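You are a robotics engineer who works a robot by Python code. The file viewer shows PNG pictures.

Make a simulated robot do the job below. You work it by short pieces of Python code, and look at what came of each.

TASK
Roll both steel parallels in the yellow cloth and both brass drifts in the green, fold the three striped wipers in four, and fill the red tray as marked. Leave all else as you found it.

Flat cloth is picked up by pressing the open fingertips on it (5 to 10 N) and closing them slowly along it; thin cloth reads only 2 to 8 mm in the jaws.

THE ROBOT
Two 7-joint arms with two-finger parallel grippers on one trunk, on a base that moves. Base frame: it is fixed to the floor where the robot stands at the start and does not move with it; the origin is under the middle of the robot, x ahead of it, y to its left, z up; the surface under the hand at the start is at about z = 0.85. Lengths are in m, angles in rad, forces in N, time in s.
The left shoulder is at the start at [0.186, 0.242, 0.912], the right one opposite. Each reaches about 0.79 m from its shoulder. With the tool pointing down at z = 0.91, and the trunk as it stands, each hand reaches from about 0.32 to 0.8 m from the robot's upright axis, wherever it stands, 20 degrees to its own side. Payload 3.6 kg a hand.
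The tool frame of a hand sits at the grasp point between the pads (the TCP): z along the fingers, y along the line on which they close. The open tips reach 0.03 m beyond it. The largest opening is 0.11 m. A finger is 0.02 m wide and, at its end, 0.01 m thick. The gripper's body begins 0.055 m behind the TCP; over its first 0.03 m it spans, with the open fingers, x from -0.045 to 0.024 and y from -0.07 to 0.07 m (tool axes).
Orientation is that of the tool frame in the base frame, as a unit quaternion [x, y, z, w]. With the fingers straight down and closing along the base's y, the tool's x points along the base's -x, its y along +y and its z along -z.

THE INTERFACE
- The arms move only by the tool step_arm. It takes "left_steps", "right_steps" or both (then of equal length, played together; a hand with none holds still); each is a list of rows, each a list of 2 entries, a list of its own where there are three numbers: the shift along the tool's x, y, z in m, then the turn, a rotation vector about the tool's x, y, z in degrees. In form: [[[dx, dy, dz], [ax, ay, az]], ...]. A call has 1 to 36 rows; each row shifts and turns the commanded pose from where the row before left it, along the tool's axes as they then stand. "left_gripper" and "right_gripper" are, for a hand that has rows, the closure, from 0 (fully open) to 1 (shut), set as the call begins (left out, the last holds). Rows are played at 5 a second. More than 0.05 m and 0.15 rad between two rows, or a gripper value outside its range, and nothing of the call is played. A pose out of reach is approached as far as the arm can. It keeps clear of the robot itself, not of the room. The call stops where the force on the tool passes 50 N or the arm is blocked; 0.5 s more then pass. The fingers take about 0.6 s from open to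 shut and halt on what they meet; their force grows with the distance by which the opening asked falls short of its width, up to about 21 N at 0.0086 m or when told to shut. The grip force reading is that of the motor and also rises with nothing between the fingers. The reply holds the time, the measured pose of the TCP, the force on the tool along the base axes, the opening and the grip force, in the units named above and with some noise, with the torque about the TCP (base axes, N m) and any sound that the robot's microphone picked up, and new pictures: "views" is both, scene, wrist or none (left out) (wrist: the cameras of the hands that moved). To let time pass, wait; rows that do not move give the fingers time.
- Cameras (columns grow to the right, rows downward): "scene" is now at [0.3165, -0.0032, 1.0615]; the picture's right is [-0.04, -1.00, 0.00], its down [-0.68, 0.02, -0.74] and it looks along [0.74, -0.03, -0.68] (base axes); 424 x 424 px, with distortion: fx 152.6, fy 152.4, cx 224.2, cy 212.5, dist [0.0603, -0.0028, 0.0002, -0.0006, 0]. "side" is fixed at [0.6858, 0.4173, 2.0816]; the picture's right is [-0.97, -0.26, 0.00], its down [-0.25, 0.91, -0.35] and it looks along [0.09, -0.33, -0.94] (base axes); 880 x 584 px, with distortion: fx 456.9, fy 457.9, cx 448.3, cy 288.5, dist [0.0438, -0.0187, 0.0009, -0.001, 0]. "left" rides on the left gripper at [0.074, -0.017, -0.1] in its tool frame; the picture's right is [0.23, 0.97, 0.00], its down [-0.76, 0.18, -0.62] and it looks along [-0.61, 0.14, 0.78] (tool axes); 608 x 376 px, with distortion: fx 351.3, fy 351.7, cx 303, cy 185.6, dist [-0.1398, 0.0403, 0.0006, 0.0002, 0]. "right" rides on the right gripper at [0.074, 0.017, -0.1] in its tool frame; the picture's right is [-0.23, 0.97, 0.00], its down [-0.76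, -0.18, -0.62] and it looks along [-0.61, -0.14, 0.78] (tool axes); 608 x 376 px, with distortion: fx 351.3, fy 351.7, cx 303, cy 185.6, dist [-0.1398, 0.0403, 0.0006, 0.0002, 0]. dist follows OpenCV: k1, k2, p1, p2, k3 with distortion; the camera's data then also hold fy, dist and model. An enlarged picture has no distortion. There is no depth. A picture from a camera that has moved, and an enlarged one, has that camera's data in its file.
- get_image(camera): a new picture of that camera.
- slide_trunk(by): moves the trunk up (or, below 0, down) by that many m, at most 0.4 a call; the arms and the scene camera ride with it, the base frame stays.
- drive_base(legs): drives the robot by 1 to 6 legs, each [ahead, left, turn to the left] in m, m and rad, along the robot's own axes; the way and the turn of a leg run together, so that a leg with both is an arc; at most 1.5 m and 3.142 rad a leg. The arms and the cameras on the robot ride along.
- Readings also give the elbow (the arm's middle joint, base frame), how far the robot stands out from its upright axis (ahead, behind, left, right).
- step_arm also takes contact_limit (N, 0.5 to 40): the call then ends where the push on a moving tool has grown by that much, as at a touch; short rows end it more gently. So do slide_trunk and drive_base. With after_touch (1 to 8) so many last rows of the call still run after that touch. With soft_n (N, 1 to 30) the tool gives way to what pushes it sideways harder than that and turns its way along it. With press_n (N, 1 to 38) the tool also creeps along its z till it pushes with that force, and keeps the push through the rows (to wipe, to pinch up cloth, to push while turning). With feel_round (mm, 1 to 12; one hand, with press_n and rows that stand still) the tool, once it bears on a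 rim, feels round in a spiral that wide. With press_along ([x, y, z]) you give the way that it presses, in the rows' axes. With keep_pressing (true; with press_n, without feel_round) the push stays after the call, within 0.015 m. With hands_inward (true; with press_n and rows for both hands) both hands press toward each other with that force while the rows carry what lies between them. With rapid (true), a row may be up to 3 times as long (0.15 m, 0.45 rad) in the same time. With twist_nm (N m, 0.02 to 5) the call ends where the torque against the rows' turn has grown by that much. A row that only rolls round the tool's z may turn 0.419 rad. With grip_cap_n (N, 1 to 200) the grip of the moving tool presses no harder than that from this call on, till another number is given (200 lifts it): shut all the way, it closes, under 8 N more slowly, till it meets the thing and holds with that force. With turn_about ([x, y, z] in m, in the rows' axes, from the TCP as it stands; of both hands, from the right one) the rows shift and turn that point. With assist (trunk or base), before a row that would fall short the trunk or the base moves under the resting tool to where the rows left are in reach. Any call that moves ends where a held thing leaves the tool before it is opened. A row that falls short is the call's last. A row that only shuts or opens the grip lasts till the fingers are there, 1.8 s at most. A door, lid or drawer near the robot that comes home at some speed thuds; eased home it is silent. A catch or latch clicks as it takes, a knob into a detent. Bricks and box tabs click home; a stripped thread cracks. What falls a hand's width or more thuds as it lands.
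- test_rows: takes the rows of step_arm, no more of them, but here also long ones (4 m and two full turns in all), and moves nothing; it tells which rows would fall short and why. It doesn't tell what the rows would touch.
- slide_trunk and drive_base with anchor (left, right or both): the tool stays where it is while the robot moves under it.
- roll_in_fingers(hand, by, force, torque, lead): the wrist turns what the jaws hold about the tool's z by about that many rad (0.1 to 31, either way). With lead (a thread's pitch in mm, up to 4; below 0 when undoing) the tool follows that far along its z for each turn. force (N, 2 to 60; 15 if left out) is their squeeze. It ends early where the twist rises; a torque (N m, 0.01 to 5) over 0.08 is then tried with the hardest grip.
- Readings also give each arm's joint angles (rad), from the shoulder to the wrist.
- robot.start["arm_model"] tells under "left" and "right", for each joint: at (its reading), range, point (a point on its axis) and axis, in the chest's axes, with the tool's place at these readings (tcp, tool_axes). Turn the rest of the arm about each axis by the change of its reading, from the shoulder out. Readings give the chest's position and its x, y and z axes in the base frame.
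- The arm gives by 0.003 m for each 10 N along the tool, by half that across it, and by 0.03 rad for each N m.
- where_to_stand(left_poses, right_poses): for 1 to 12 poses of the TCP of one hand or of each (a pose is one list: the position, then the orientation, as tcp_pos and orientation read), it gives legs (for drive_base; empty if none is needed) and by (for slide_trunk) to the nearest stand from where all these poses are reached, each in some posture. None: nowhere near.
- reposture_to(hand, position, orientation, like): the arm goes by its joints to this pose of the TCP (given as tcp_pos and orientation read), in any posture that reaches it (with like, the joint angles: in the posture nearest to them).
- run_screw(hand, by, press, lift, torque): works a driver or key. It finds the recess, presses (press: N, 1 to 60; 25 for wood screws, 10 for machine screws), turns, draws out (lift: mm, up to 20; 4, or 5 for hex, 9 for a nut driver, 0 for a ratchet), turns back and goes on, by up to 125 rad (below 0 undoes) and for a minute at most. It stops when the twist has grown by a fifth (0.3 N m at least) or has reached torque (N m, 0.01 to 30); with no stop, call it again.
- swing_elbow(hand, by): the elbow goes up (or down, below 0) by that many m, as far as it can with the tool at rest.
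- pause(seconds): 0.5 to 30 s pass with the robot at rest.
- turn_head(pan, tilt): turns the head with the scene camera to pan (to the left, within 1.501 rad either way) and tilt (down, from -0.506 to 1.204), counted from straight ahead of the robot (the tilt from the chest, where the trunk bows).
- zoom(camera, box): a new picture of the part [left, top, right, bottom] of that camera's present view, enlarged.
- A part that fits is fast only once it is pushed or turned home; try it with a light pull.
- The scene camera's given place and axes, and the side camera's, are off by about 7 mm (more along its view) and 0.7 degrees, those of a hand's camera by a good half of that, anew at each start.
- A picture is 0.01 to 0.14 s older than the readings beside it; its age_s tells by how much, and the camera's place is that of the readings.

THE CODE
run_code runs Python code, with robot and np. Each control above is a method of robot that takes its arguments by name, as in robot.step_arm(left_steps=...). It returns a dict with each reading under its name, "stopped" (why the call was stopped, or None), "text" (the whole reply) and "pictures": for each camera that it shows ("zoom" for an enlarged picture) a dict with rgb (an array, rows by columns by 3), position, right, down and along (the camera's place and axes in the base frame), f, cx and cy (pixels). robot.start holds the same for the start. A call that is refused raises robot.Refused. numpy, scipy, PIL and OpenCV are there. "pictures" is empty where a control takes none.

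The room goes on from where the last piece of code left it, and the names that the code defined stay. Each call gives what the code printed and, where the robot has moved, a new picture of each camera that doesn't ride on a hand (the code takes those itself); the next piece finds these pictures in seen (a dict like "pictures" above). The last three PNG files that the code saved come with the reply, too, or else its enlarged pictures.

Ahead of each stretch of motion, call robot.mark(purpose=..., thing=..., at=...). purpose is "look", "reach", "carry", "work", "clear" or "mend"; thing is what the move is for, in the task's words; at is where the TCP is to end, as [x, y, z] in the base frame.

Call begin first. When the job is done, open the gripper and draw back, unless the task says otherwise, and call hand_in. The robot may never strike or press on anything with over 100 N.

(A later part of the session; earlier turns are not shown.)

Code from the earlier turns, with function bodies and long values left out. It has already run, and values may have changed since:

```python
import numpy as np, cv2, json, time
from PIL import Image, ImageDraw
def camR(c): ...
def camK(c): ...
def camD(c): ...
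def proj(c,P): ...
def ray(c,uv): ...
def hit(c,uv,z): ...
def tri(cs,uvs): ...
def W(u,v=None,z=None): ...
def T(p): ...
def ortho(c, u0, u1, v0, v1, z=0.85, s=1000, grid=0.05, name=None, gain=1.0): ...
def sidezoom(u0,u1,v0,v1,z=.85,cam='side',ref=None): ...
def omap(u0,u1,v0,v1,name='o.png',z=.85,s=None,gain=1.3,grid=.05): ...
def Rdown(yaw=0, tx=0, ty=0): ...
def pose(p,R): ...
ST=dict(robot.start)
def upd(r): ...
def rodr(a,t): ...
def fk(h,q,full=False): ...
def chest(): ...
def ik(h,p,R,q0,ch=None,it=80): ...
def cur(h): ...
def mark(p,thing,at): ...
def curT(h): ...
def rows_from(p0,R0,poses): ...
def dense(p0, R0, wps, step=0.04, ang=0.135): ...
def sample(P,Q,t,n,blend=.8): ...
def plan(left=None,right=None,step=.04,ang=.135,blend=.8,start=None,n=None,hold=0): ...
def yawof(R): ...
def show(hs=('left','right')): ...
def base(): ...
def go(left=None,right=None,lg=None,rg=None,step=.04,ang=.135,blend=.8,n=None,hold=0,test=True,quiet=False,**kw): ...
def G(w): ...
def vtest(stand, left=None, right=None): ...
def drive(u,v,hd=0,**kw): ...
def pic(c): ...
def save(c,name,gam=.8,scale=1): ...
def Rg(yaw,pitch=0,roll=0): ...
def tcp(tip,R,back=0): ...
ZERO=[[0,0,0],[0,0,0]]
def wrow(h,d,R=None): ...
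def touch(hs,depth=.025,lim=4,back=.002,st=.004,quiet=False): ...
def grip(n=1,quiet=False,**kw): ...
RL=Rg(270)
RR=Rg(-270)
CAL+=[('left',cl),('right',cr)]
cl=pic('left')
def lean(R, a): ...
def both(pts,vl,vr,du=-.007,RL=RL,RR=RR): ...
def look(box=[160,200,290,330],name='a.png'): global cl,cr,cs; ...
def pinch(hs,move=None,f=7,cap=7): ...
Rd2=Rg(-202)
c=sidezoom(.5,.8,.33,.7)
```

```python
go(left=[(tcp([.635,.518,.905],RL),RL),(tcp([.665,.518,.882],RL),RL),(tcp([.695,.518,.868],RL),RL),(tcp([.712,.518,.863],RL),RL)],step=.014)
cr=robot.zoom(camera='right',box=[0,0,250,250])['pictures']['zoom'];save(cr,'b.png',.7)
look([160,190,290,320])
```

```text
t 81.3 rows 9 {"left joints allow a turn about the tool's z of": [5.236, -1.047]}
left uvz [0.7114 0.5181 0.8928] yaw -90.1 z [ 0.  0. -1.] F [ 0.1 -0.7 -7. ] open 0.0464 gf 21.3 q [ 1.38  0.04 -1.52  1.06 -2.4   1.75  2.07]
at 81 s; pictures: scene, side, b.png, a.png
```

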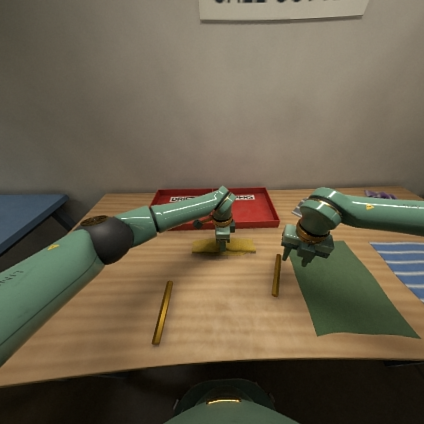

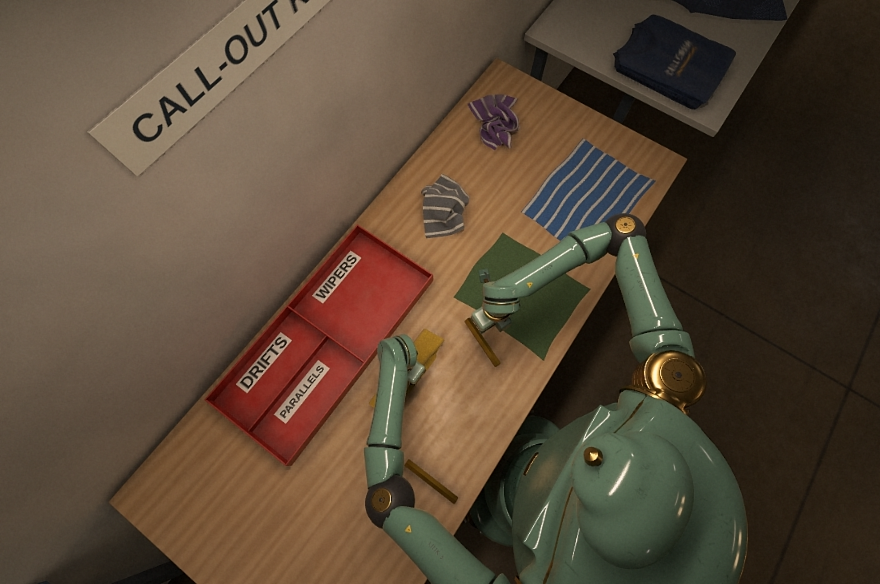

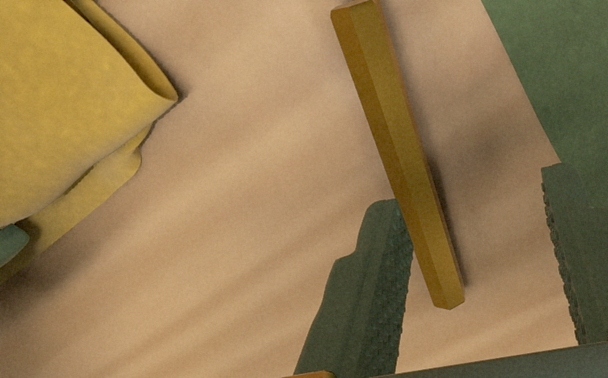

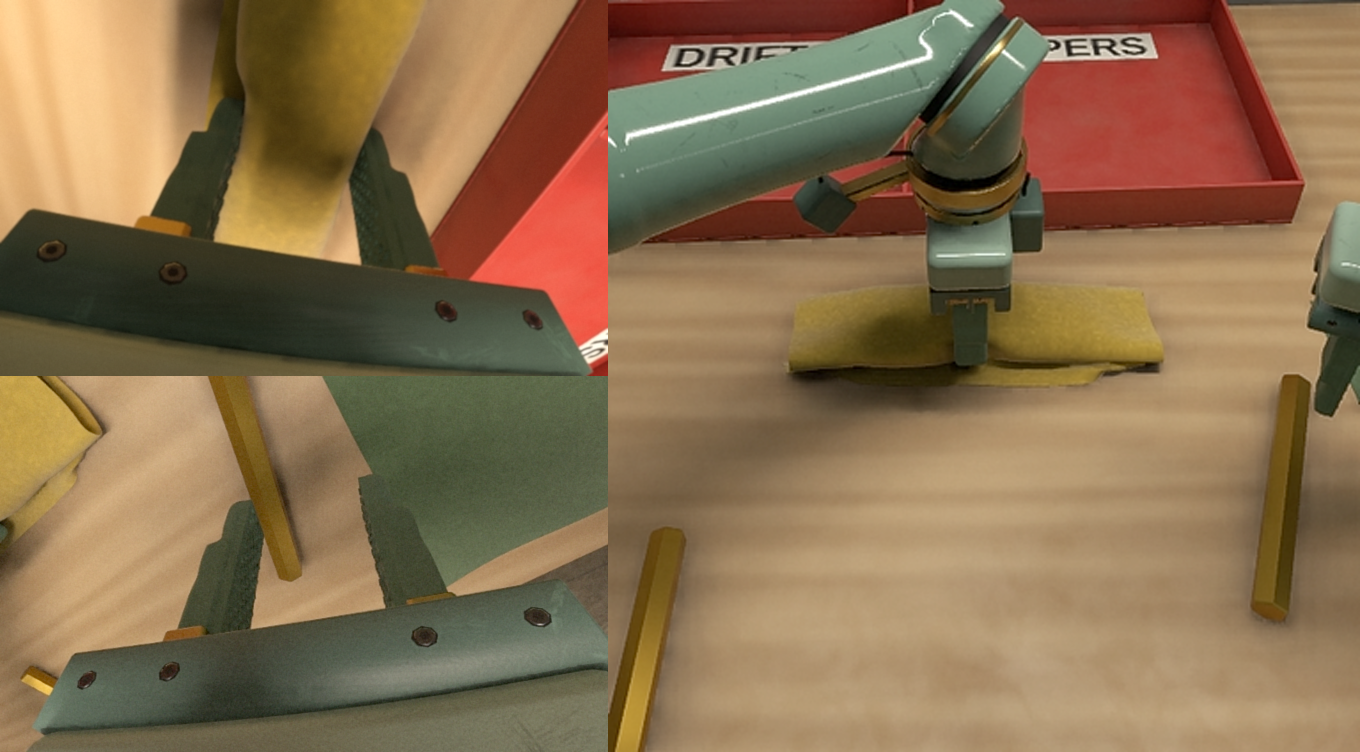

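```python
touch(['left'],.016,4,0,st=.003)
YR=curT('left')[0].copy()
mark('clear','yellow cloth roll',tcp([.71,.518,.89],RL))
grip(left=G(.062))
Rd1=Rg(180)
mark('reach','brass drift',tcp([.502,.698,.853],Rd1))
go(left=[(tcp([.711,.518,.895],RL),RL,.025),(tcp([.62,.62,.93],Rg(230)),Rg(230)),(tcp([.502,.698,.895],Rd1),Rd1)],blend=1.)
look([160,190,290,320])
ortho(cl,.40,.62,.58,.80,z=.866,s=3000,name='b.png',grid=.02)
c=sidezoom(.6,.8,.36,.68);save(c,'c.png')
```

```text
touch: stopped in row 3 (left hand): the force on the tool changed by as much as was asked; the commanded pose now lies on the row's line, as far along as the tool got {'stopped in row 3 (left hand)': "the force on the tool changed by as much as was asked; the commanded pose now lies on the row's line, as far along as the tool got"}
left uvz [0.7106 0.5179 0.8902] yaw -89.9 z [ 0.  0. -1.] F [ 0.1 -0.4 -6. ] open 0.0464 gf 20.7 q [ 1.38  0.04 -1.52  1.06 -2.4   1.74  2.07]
left uvz [0.7113 0.5176 0.8898] yaw -89.9 z [ 0.  0. -1.] F [ 0.3 -0.1  0. ] open 0.0624 gf 0.1 q [ 1.38  0.04 -1.52  1.05 -2.4   1.74  2.07]
t 86.5 rows 14 {"left joints allow a turn about the tool's z of": [4.538, -2.443]}
left uvz [0.5019 0.6981 0.9252] yaw 180.0 z [ 0. -0. -1.] F [ 0.4 -0.1  0. ] open 0.0624 gf 0.1 q [ 1.55  0.84 -1.84  2.35 -2.39  1.64  1.06]
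at 86 s; pictures: scene, side, a.png, b.png, c.png
```

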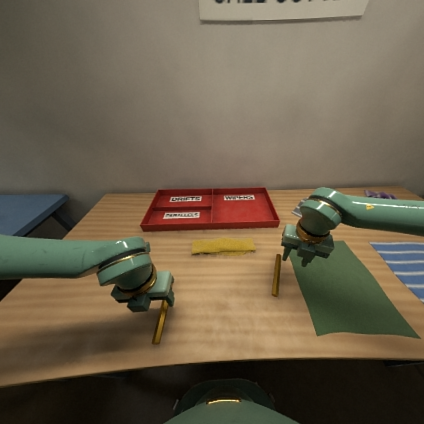

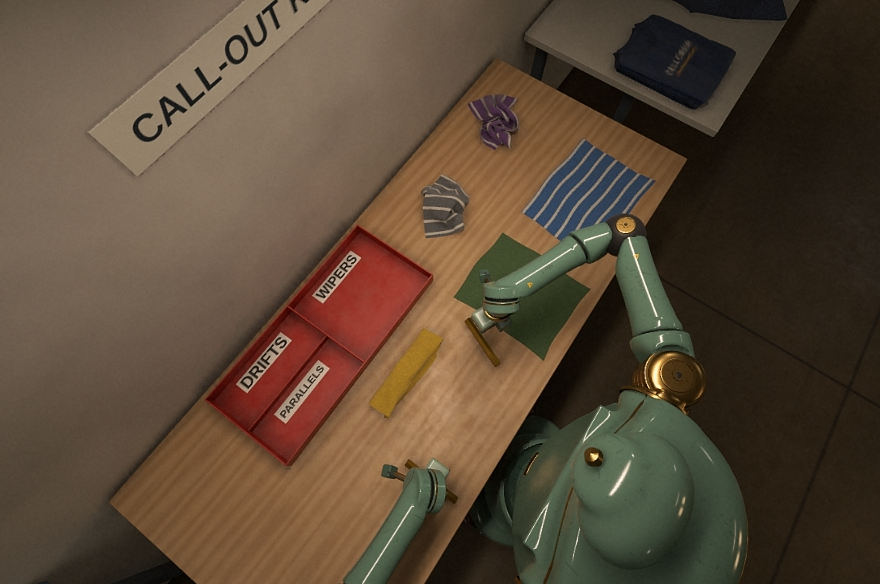

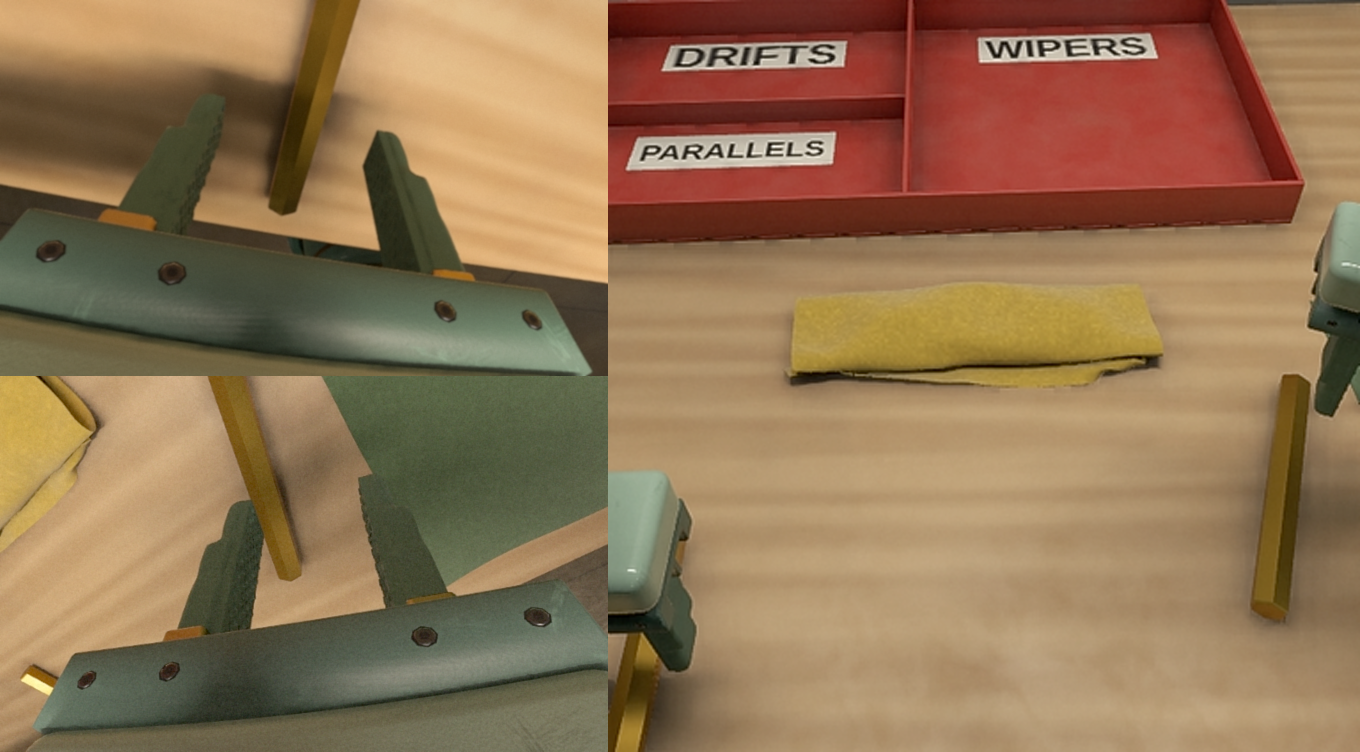

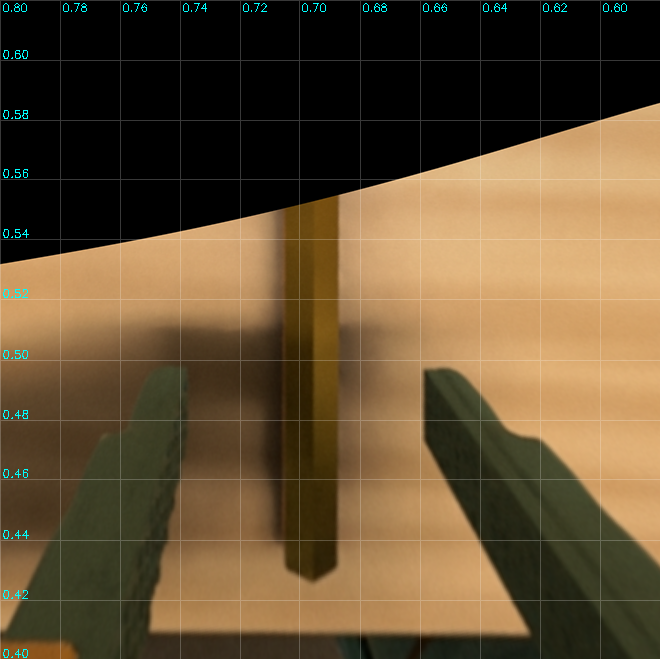

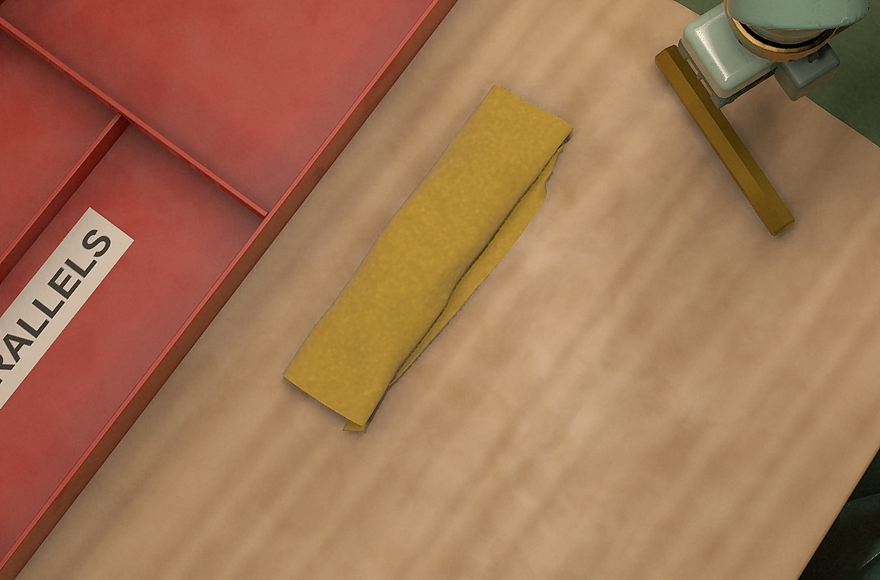

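```python
cr=pic('right');cl=pic('left');CAL+=[('left',cl),('right',cr)]
ortho(cr,.48,.70,.22,.44,z=.860,s=3000,name='b.png',grid=.02,gain=1.4)
z=robot.zoom(camera='scene',box=[262,272,292,302])['pictures']['zoom'];save(z,'c.png')
z=robot.zoom(camera='left',box=[230,140,340,240])['pictures']['zoom'];save(z,'a.png')
```

```text
at 86 s; pictures: b.png, c.png, a.png
```

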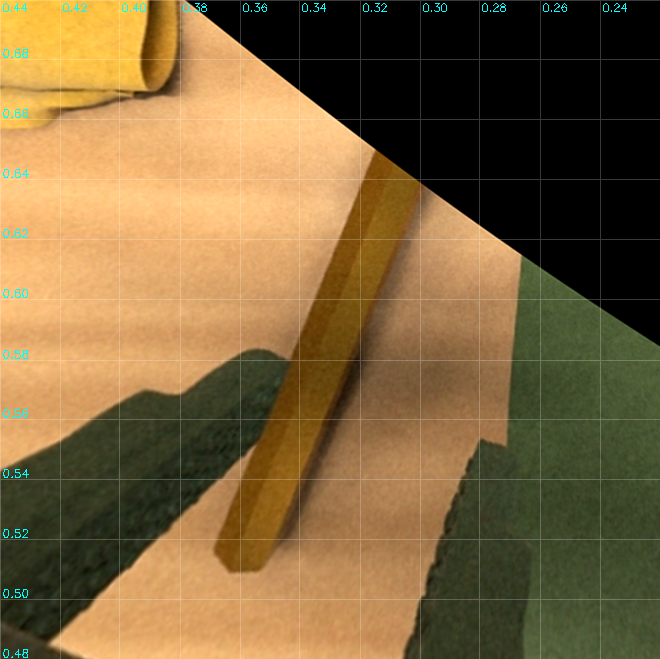

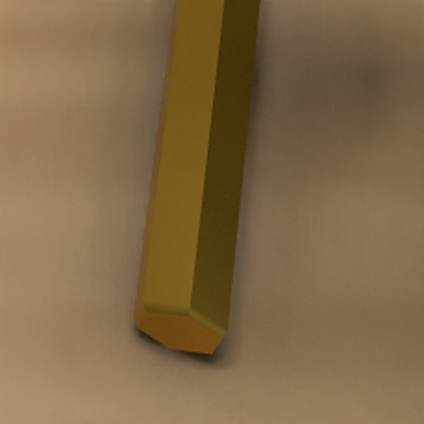

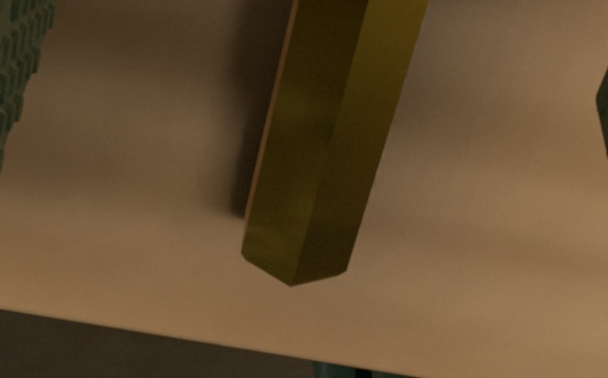

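```python
mark('reach','brass drifts',tcp([.505,.6965,.853],Rd1))
Rd2=Rg(-201.7)
go(left=[(tcp([.505,.6965,.88],Rd1),Rd1,.01),(tcp([.505,.6965,.853],Rd1),Rd1,.012)],right=[(tcp([.5857,.331,.89],Rd2),Rd2,.02),(tcp([.5857,.331,.853],Rd2),Rd2,.012)],lg=G(.045),rg=G(.045))
grip(left=1,right=1)
mark('carry','brass drifts',tcp([.59,.147,.856],RR))
go(left=[(tcp([.505,.6965,.89],Rd1),Rd1,.02),(tcp([.54,.70,.92],Rg(225)),Rg(225)),(tcp([.566,.72,.92],RL),RL)],right=[(tcp([.5857,.331,.89],Rd2),Rd2,.02),(tcp([.59,.335,.92],Rg(-235)),Rg(-235)),(tcp([.59,.40,.92],RR),RR)],hold=2)
print(T(ST['left_torque']),T(ST['right_torque']))
look([120,190,330,400])
```

```text
t 88.2 rows 6 {"left joints allow a turn about the tool's z of": [4.538, -2.269], "right joints allow a turn about the tool's z of": [2.269, -4.538]}
left uvz [0.5048 0.6975 0.8832] yaw 180.0 z [ 0. -0. -1.] F [-0.1 -0.1  0.1] open 0.0454 gf 0.1 q [ 1.46  0.81 -1.88  2.27 -2.48  1.57  1.07]
right uvz [0.5853 0.331  0.8835] yaw 158.4 z [ 0.  0. -1.] F [-0.2  0.2 -0.1] open 0.0445 gf 0.2 q [ 1.41  0.81 -1.72  1.99 -2.37  1.59  1.15]
left uvz [0.505  0.6976 0.8829] yaw 180.0 z [ 0. -0. -1.] F [ 0.6  0.1 -0.1] open 0.0203 gf 20.5 q [ 1.46  0.81 -1.88  2.27 -2.48  1.57  1.07]
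right uvz [0.5857 0.3311 0.8836] yaw 158.3 z [ 0.  0. -1.] F [ 1.5 -0.1  1.5] open 0.0204 gf 20.8 q [ 1.41  0.81 -1.72  1.99 -2.37  1.59  1.15]
t 92.5 rows 16 {'left_mean force': [0.34, -0.29, -3.63], 'right_mean force': [-0.04, 0.16, -3.73], "left joints allow a turn about the tool's z of": [5.585, -1.047], "right joints allow a turn about the tool's z of": [1.047, -5.585]}
left uvz [0.5667 0.7194 0.9505] yaw -90.3 z [-0.01  0.   -1.  ] F [ 0.4 -0.2 -3.5] open 0.0203 gf 21.1 q [ 1.4   0.87 -1.51  2.15 -2.41  1.88  2.24]
right uvz [0.5903 0.4005 0.9496] yaw 90.1 z [-0. -0. -1.] F [-0.2 -0.1 -3.7] open 0.0203 gf 21.2 q [ 1.38  0.62 -1.47  1.99 -2.47  1.95  2.29]
[ 0.0462  0.0486 -0.01  ] [-0.012  -0.0256  0.    ]
at 92 s; pictures: scene, side, a.png
```

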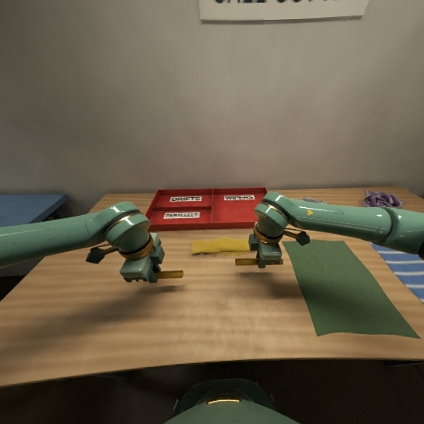

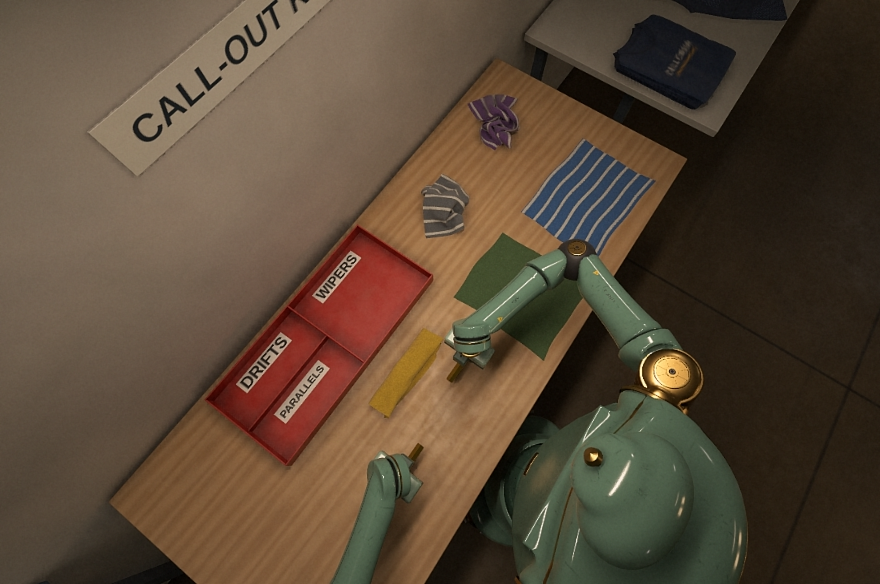

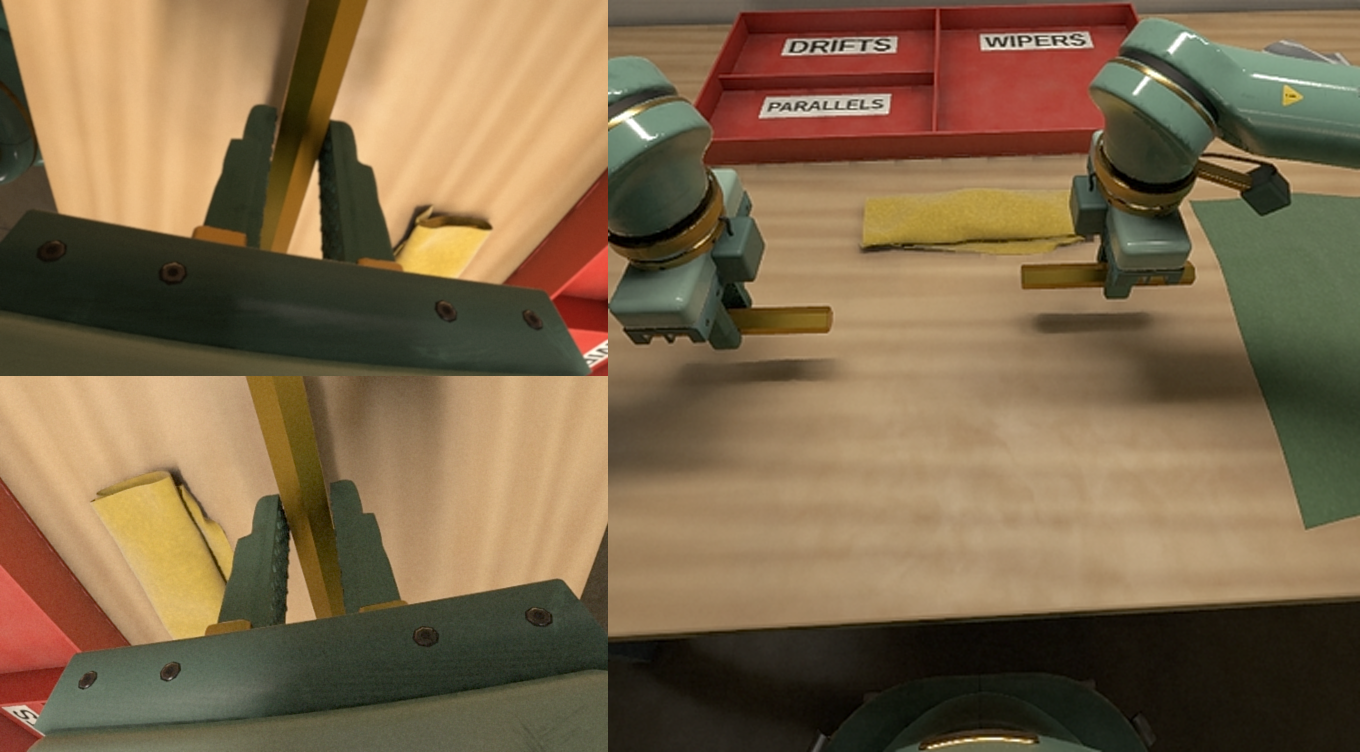

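```python
mark('carry','brass drifts',[.585,.03,.95])
r=drive(.172,.147,0);show()
cs=robot.zoom(camera='scene',box=[130,200,330,400])['pictures']['zoom']
a=ortho(cs,.38,.78,-.05,.35,z=.851,s=1600,name='a.png',grid=.02,gain=1.3)
b=ortho(pic('right'),.38,.78,-.05,.35,z=.851,s=1600,name='a.png',grid=.02,gain=1.3)
c=ortho(pic('left'),.38,.78,-.05,.35,z=.851,s=1600,name='a.png',grid=.02)
d=ortho(sidezoom(.38,.78,-.05,.35),.38,.78,-.05,.35,z=.851,s=1600,name='a.png',grid=.02,gain=1.3)
Image.fromarray(np.vstack([np.hstack([a,d]),np.hstack([c,b])])).save('a.png')
```

```text
base [0.1698 0.1391] -0.1 None
left uvz [0.5578 0.3335 0.9504] yaw -90.5 z [-0.01  0.   -1.  ] F [ 0.1 -0.4 -3.6] open 0.0203 gf 20.8 q [ 1.4   0.87 -1.51  2.15 -2.41  1.87  2.24]
right uvz [0.5815 0.0142 0.9495] yaw 90.2 z [-0. -0. -1.] F [-0.2 -0.2 -3.8] open 0.0203 gf 20.3 q [ 1.38  0.62 -1.47  1.99 -2.47  1.95  2.29]
at 95 s; pictures: scene, side, a.png
```

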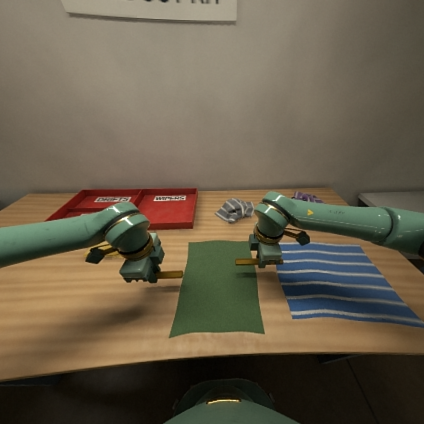

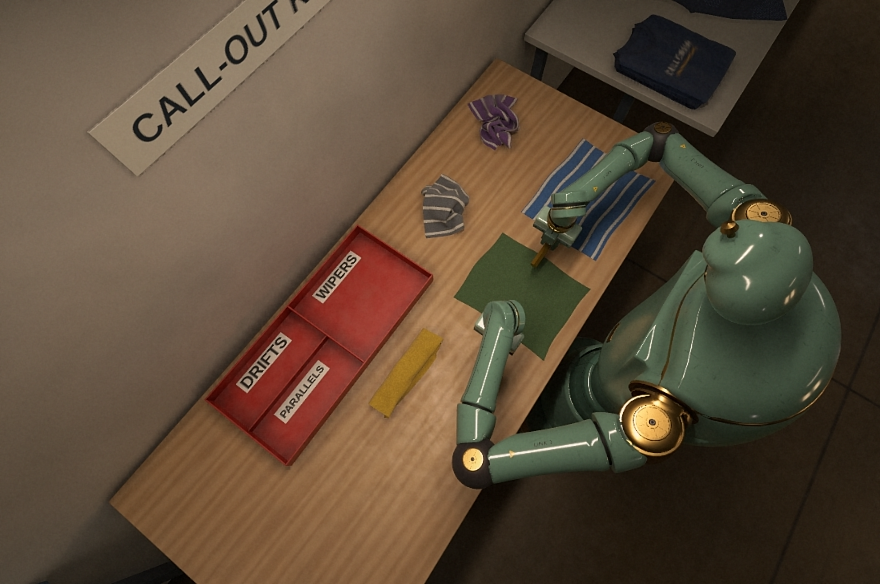

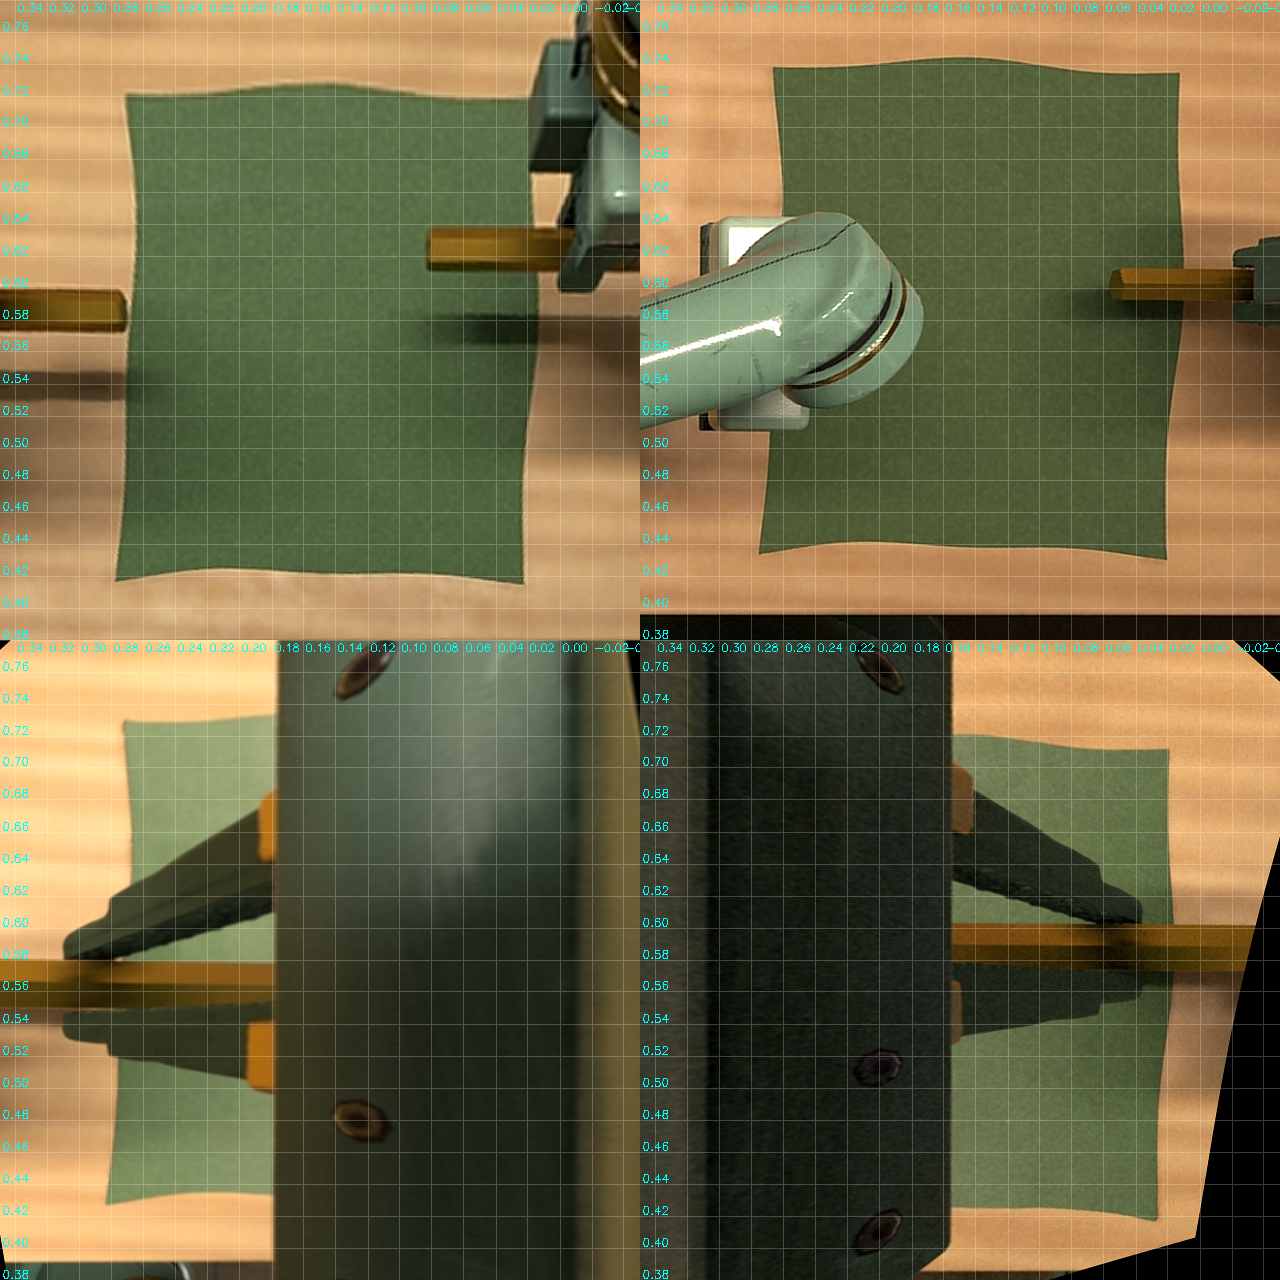

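```python
mark('carry','brass drift',tcp([.60,.144,.854],RR))
go(right=[(tcp([.60,.144,.895],RR),RR,.035),(tcp([.60,.144,.860],RR),RR,.015)],quiet=True)
touch(['right'],.012,3,0,st=.002)
mark('clear','brass drift',tcp([.66,0,.92],RR))
grip(right=G(.032))
mark('carry','brass drift',tcp([.574,.144,.854],RL))
go(right=[(tcp([.60,.144,.895],RR),RR,.02),(tcp([.68,.0,.91],RR),RR,.035),(tcp([.688,-.005,.90],RR),RR,.01)],left=[(tcp([.56,.32,.92],RL),RL,.005),(tcp([.573,.17,.91],RL),RL,.035),(tcp([.573,.144,.89],RL),RL,.02)])
look([160,200,290,330])
ortho(cl,.50,.70,.02,.28,z=.861,s=3000,name='b.png',grid=.02)
```

```text
touch: stopped in row 5 (right hand): the force on the tool changed by as much as was asked; the commanded pose now lies on the row's line, as far along as the tool got {'stopped in row 5 (right hand)': "the force on the tool changed by as much as was asked; the commanded pose now lies on the row's line, as far along as the tool got"}
right uvz [0.6002 0.1445 0.8846] yaw 90.1 z [-0. -0. -1.] F [-0.3  0.2 -3.6] open 0.0203 gf 20.5 q [ 1.28  0.19 -1.53  1.57 -2.56  1.86  2.37]
right uvz [0.5999 0.1449 0.8841] yaw 90.1 z [-0. -0. -1.] F [-0.3  0.2 -0.1] open 0.0323 gf 0.1 q [ 1.28  0.19 -1.53  1.57 -2.56  1.86  2.37]
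t 101.7 rows 9 {"left joints allow a turn about the tool's z of": [5.76, -0.698], "right joints allow a turn about the tool's z of": [1.222, -5.236]}
left uvz [0.5732 0.1439 0.92  ] yaw -89.8 z [ 0. -0. -1.] F [ 0.2  0.1 -3.3] open 0.0203 gf 21.1 q [ 1.35  0.25 -1.54  1.76 -2.52  1.92  2.46]
right uvz [ 0.6873 -0.0059  0.9302] yaw 89.7 z [ 0. -0. -1.] F [-0.4  0.1 -0.3] open 0.0323 gf 0.1 q [ 1.41  0.52 -1.47  1.53 -2.4   1.84  2.  ]
at 102 s; pictures: scene, side, a.png, b.png
```

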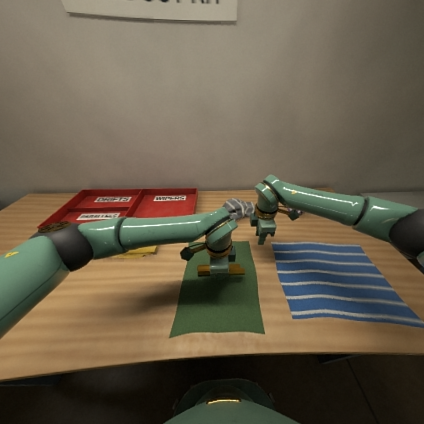

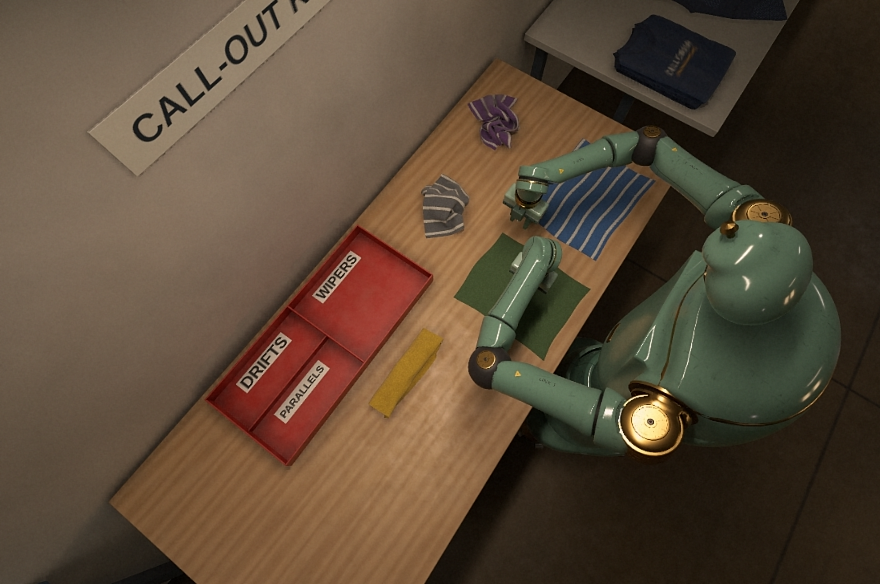

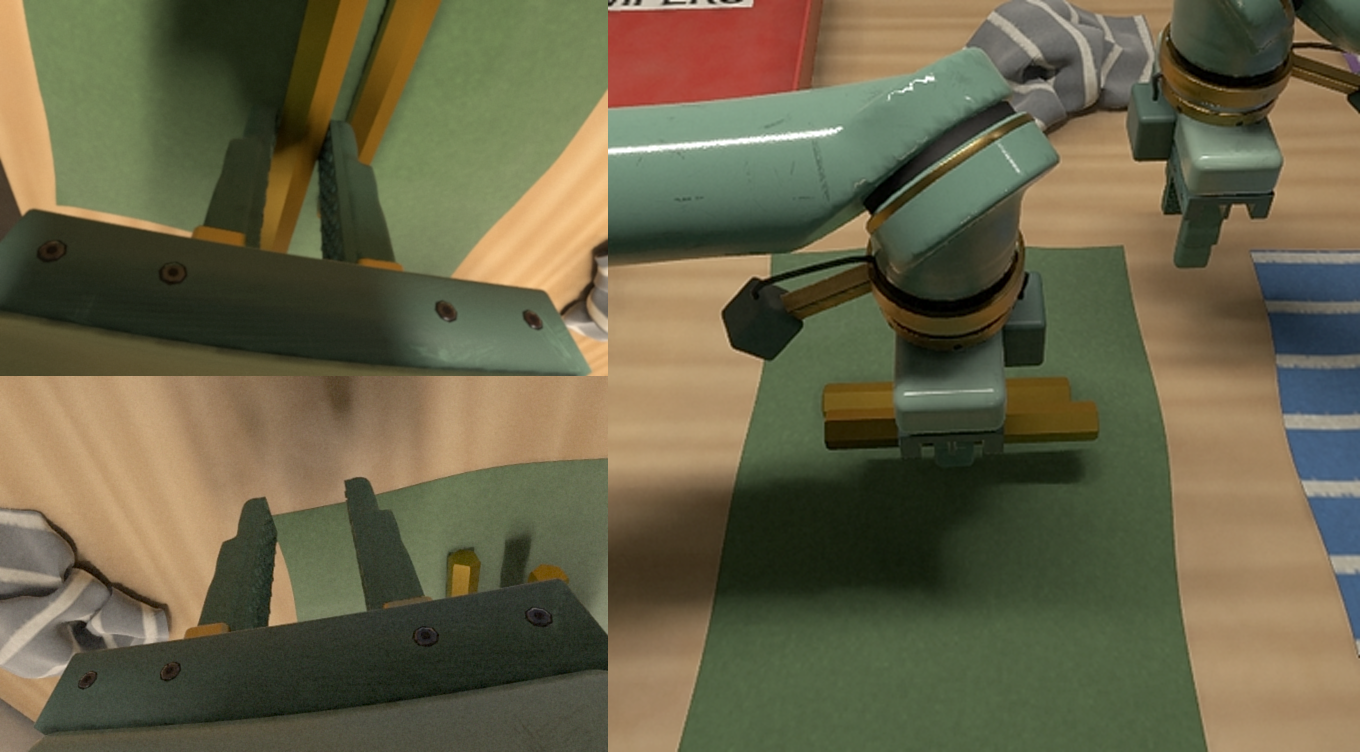

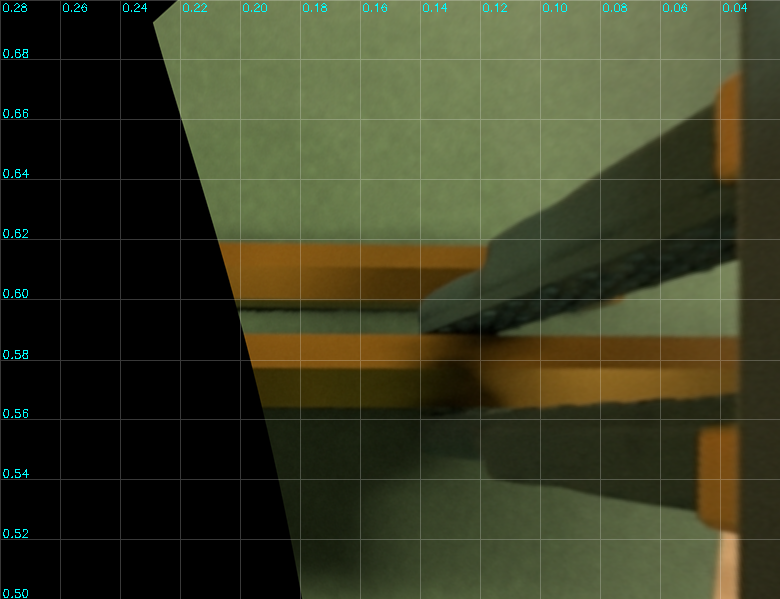

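```python
go(left=[(tcp([.5725,.151,.872],RL),RL,.012),(tcp([.5725,.151,.858],RL),RL,.008)],quiet=True)
touch(['left'],.012,3,0,st=.002)
mark('clear','brass drift',tcp([.573,.151,.89],RL))
grip(left=G(.027))
mark('reach','green cloth',tcp([.704,.217,.852],RL))
go(left=[(tcp([.5725,.151,.895],RL),RL,.02),(tcp([.66,.215,.905],RL),RL,.035),(tcp([.705,.217,.885],RL),RL,.02)],
   right=[(tcp([.688,-.004,.90],RR),RR,.0004),(tcp([.692,.073,.895],RR),RR,.025),(tcp([.692,.073,.885],RR),RR,.01)],lg=G(.03),rg=G(.03))
def orth2(u0,u1,v0,v1,z=.851,s=2000,name='b.png'):
    a=ortho(cl,u0,u1,v0,v1,z=z,s=s,name=name,grid=.02);b=ortho(cr,u0,u1,v0,v1,z=z,s=s,name=name,grid=.02,gain=1.35)
    Image.fromarray(np.hstack([a,b])).save(name)
look([160,200,290,330]);orth2(.54,.78,.0,.3,s=2400)
```

```text
touch: stopped in row 5 (left hand): the force on the tool changed by as much as was asked; the commanded pose now lies on the row's line, as far along as the tool got {'stopped in row 5 (left hand)': "the force on the tool changed by as much as was asked; the commanded pose now lies on the row's line, as far along as the tool got"}
left uvz [0.5728 0.1508 0.8834] yaw -89.8 z [-0. -0. -1.] F [ 0.4 -0.2 -1.8] open 0.0203 gf 20.4 q [ 1.28  0.27 -1.57  1.73 -2.56  1.85  2.46]
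left uvz [0.5722 0.1503 0.8836] yaw -90.1 z [-0.  0. -1.] F [ 0.4 -0.1  0. ] open 0.0274 gf 0.0 q [ 1.29  0.26 -1.57  1.73 -2.56  1.85  2.46]
t 107.6 rows 10 {"left joints allow a turn about the tool's z of": [5.236, -1.222], "right joints allow a turn about the tool's z of": [1.047, -5.236]}
left uvz [0.7052 0.217  0.9142] yaw -90.2 z [ 0. -0. -1.] F [ 0.4 -0.1 -0.1] open 0.0304 gf 0.0 q [ 1.41  0.3  -1.51  1.31 -2.38  1.78  2.02]
right uvz [0.6915 0.0728 0.9146] yaw 90.1 z [-0. -0. -1.] F [-0.2 -0.2 -0.1] open 0.0293 gf 0.1 q [ 1.39  0.29 -1.49  1.36 -2.42  1.82  2.06]
at 108 s; pictures: scene, side, a.png, b.png
```

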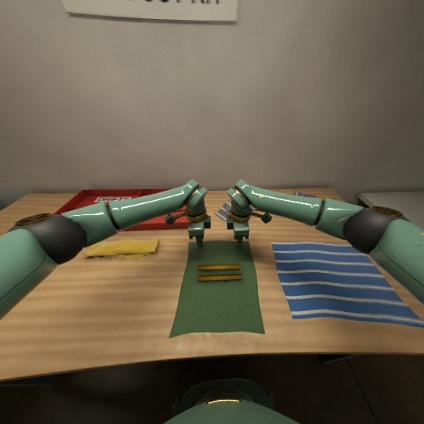

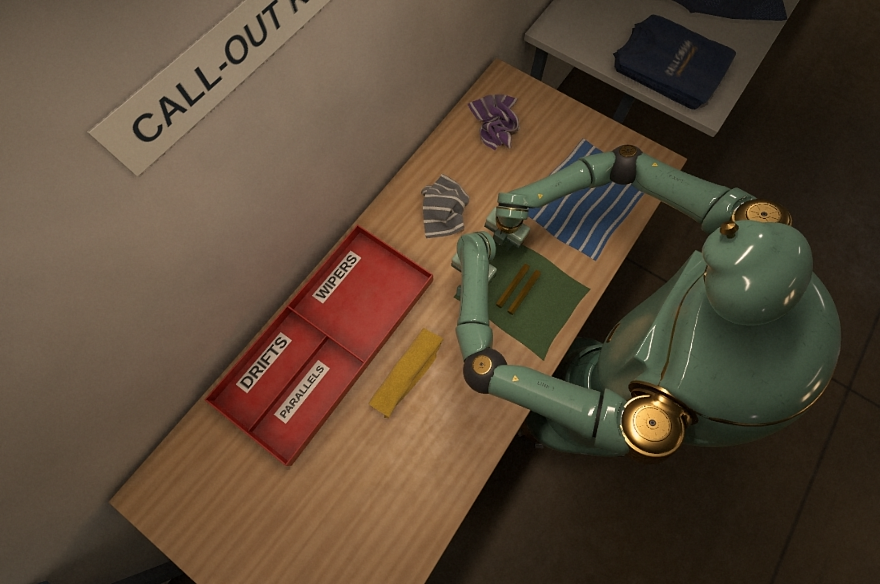

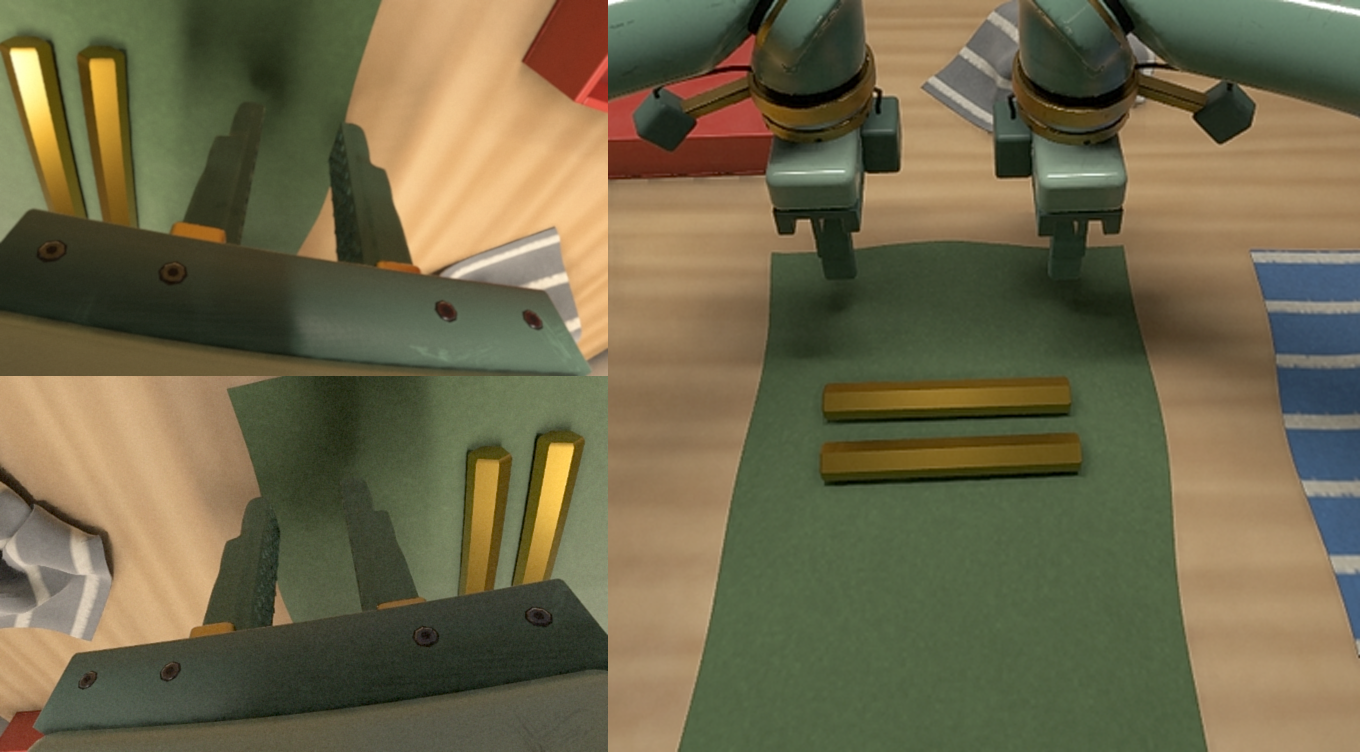

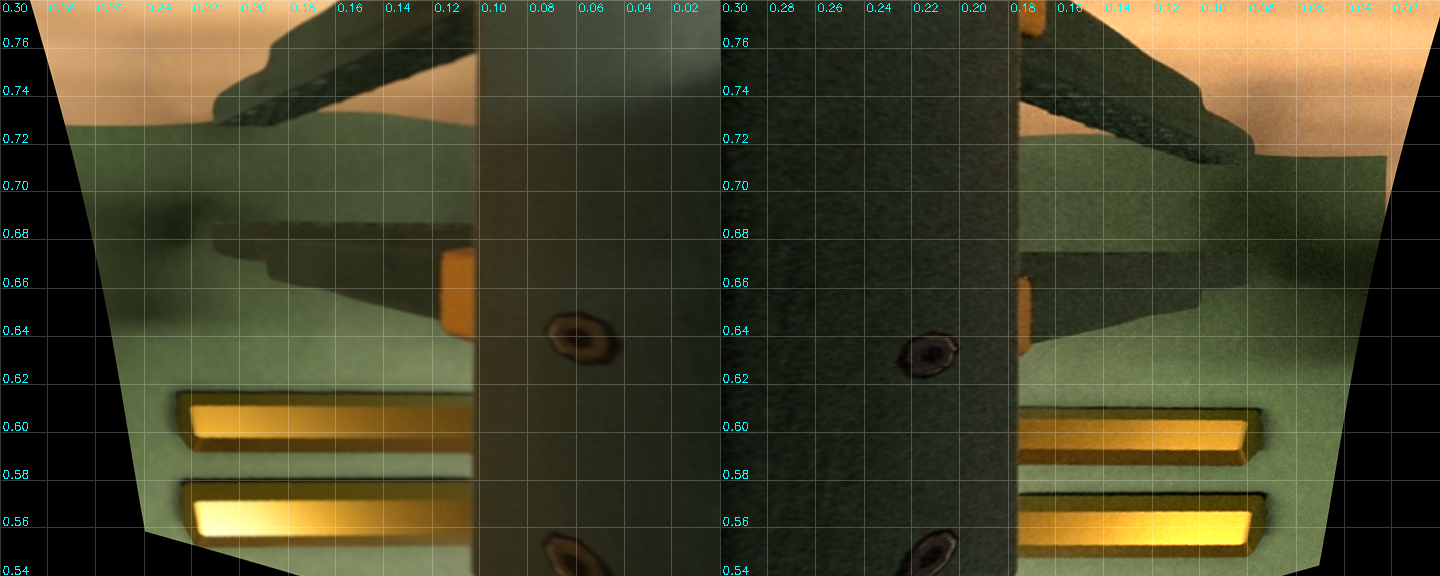

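```python
def pinch(hs,move=None,f=7,cap=7,n=6):
    r=upd(robot.step_arm(press_n=f,**{h+'_steps':[ZERO]*3 for h in hs}))
    a={}
    for h in hs:
        m=np.zeros(3) if move is None else np.array(move[h] if isinstance(move,dict) else move,float)
        a[h+'_steps']=[wrow(h,m/n)]*n+[ZERO]*2;a[h+'_gripper']=1
    r=upd(robot.step_arm(grip_cap_n=cap,press_n=f,**a))
    if r['stopped']:print(r['stopped'])
    if any(ST[h+'_opening']>.005 for h in hs):
        print('pre',[ST[h+'_opening'] for h in hs])
        r=upd(robot.step_arm(grip_cap_n=200,**{h+'_steps':[ZERO] for h in hs},**{h+'_gripper':1 for h in hs}))
    show(hs);return r
go(left=[(tcp([.706,.217,.8525],RL),RL,.016)],right=[(tcp([.693,.075,.852],RR),RR,.016)],quiet=True)
mark('work','green cloth',tcp([.563,.217,.877],RL))
pinch(['left','right'],[-.012,0,0])
look([160,200,290,330])
```

```text
left uvz [0.6934 0.2165 0.8808] yaw -89.9 z [ 0.01  0.01 -1.  ] F [-1.  -0.6  7.1] open 0.0022 gf 6.8 q [ 1.35  0.3  -1.52  1.32 -2.41  1.73  2.07]
right uvz [0.6813 0.0753 0.8802] yaw 89.8 z [ 0.  0. -1.] F [-0.7 -0.2  7.1] open 0.002 gf 8.9 q [ 1.32  0.28 -1.5   1.35 -2.46  1.76  2.1 ]
at 112 s; pictures: scene, side, a.png
```

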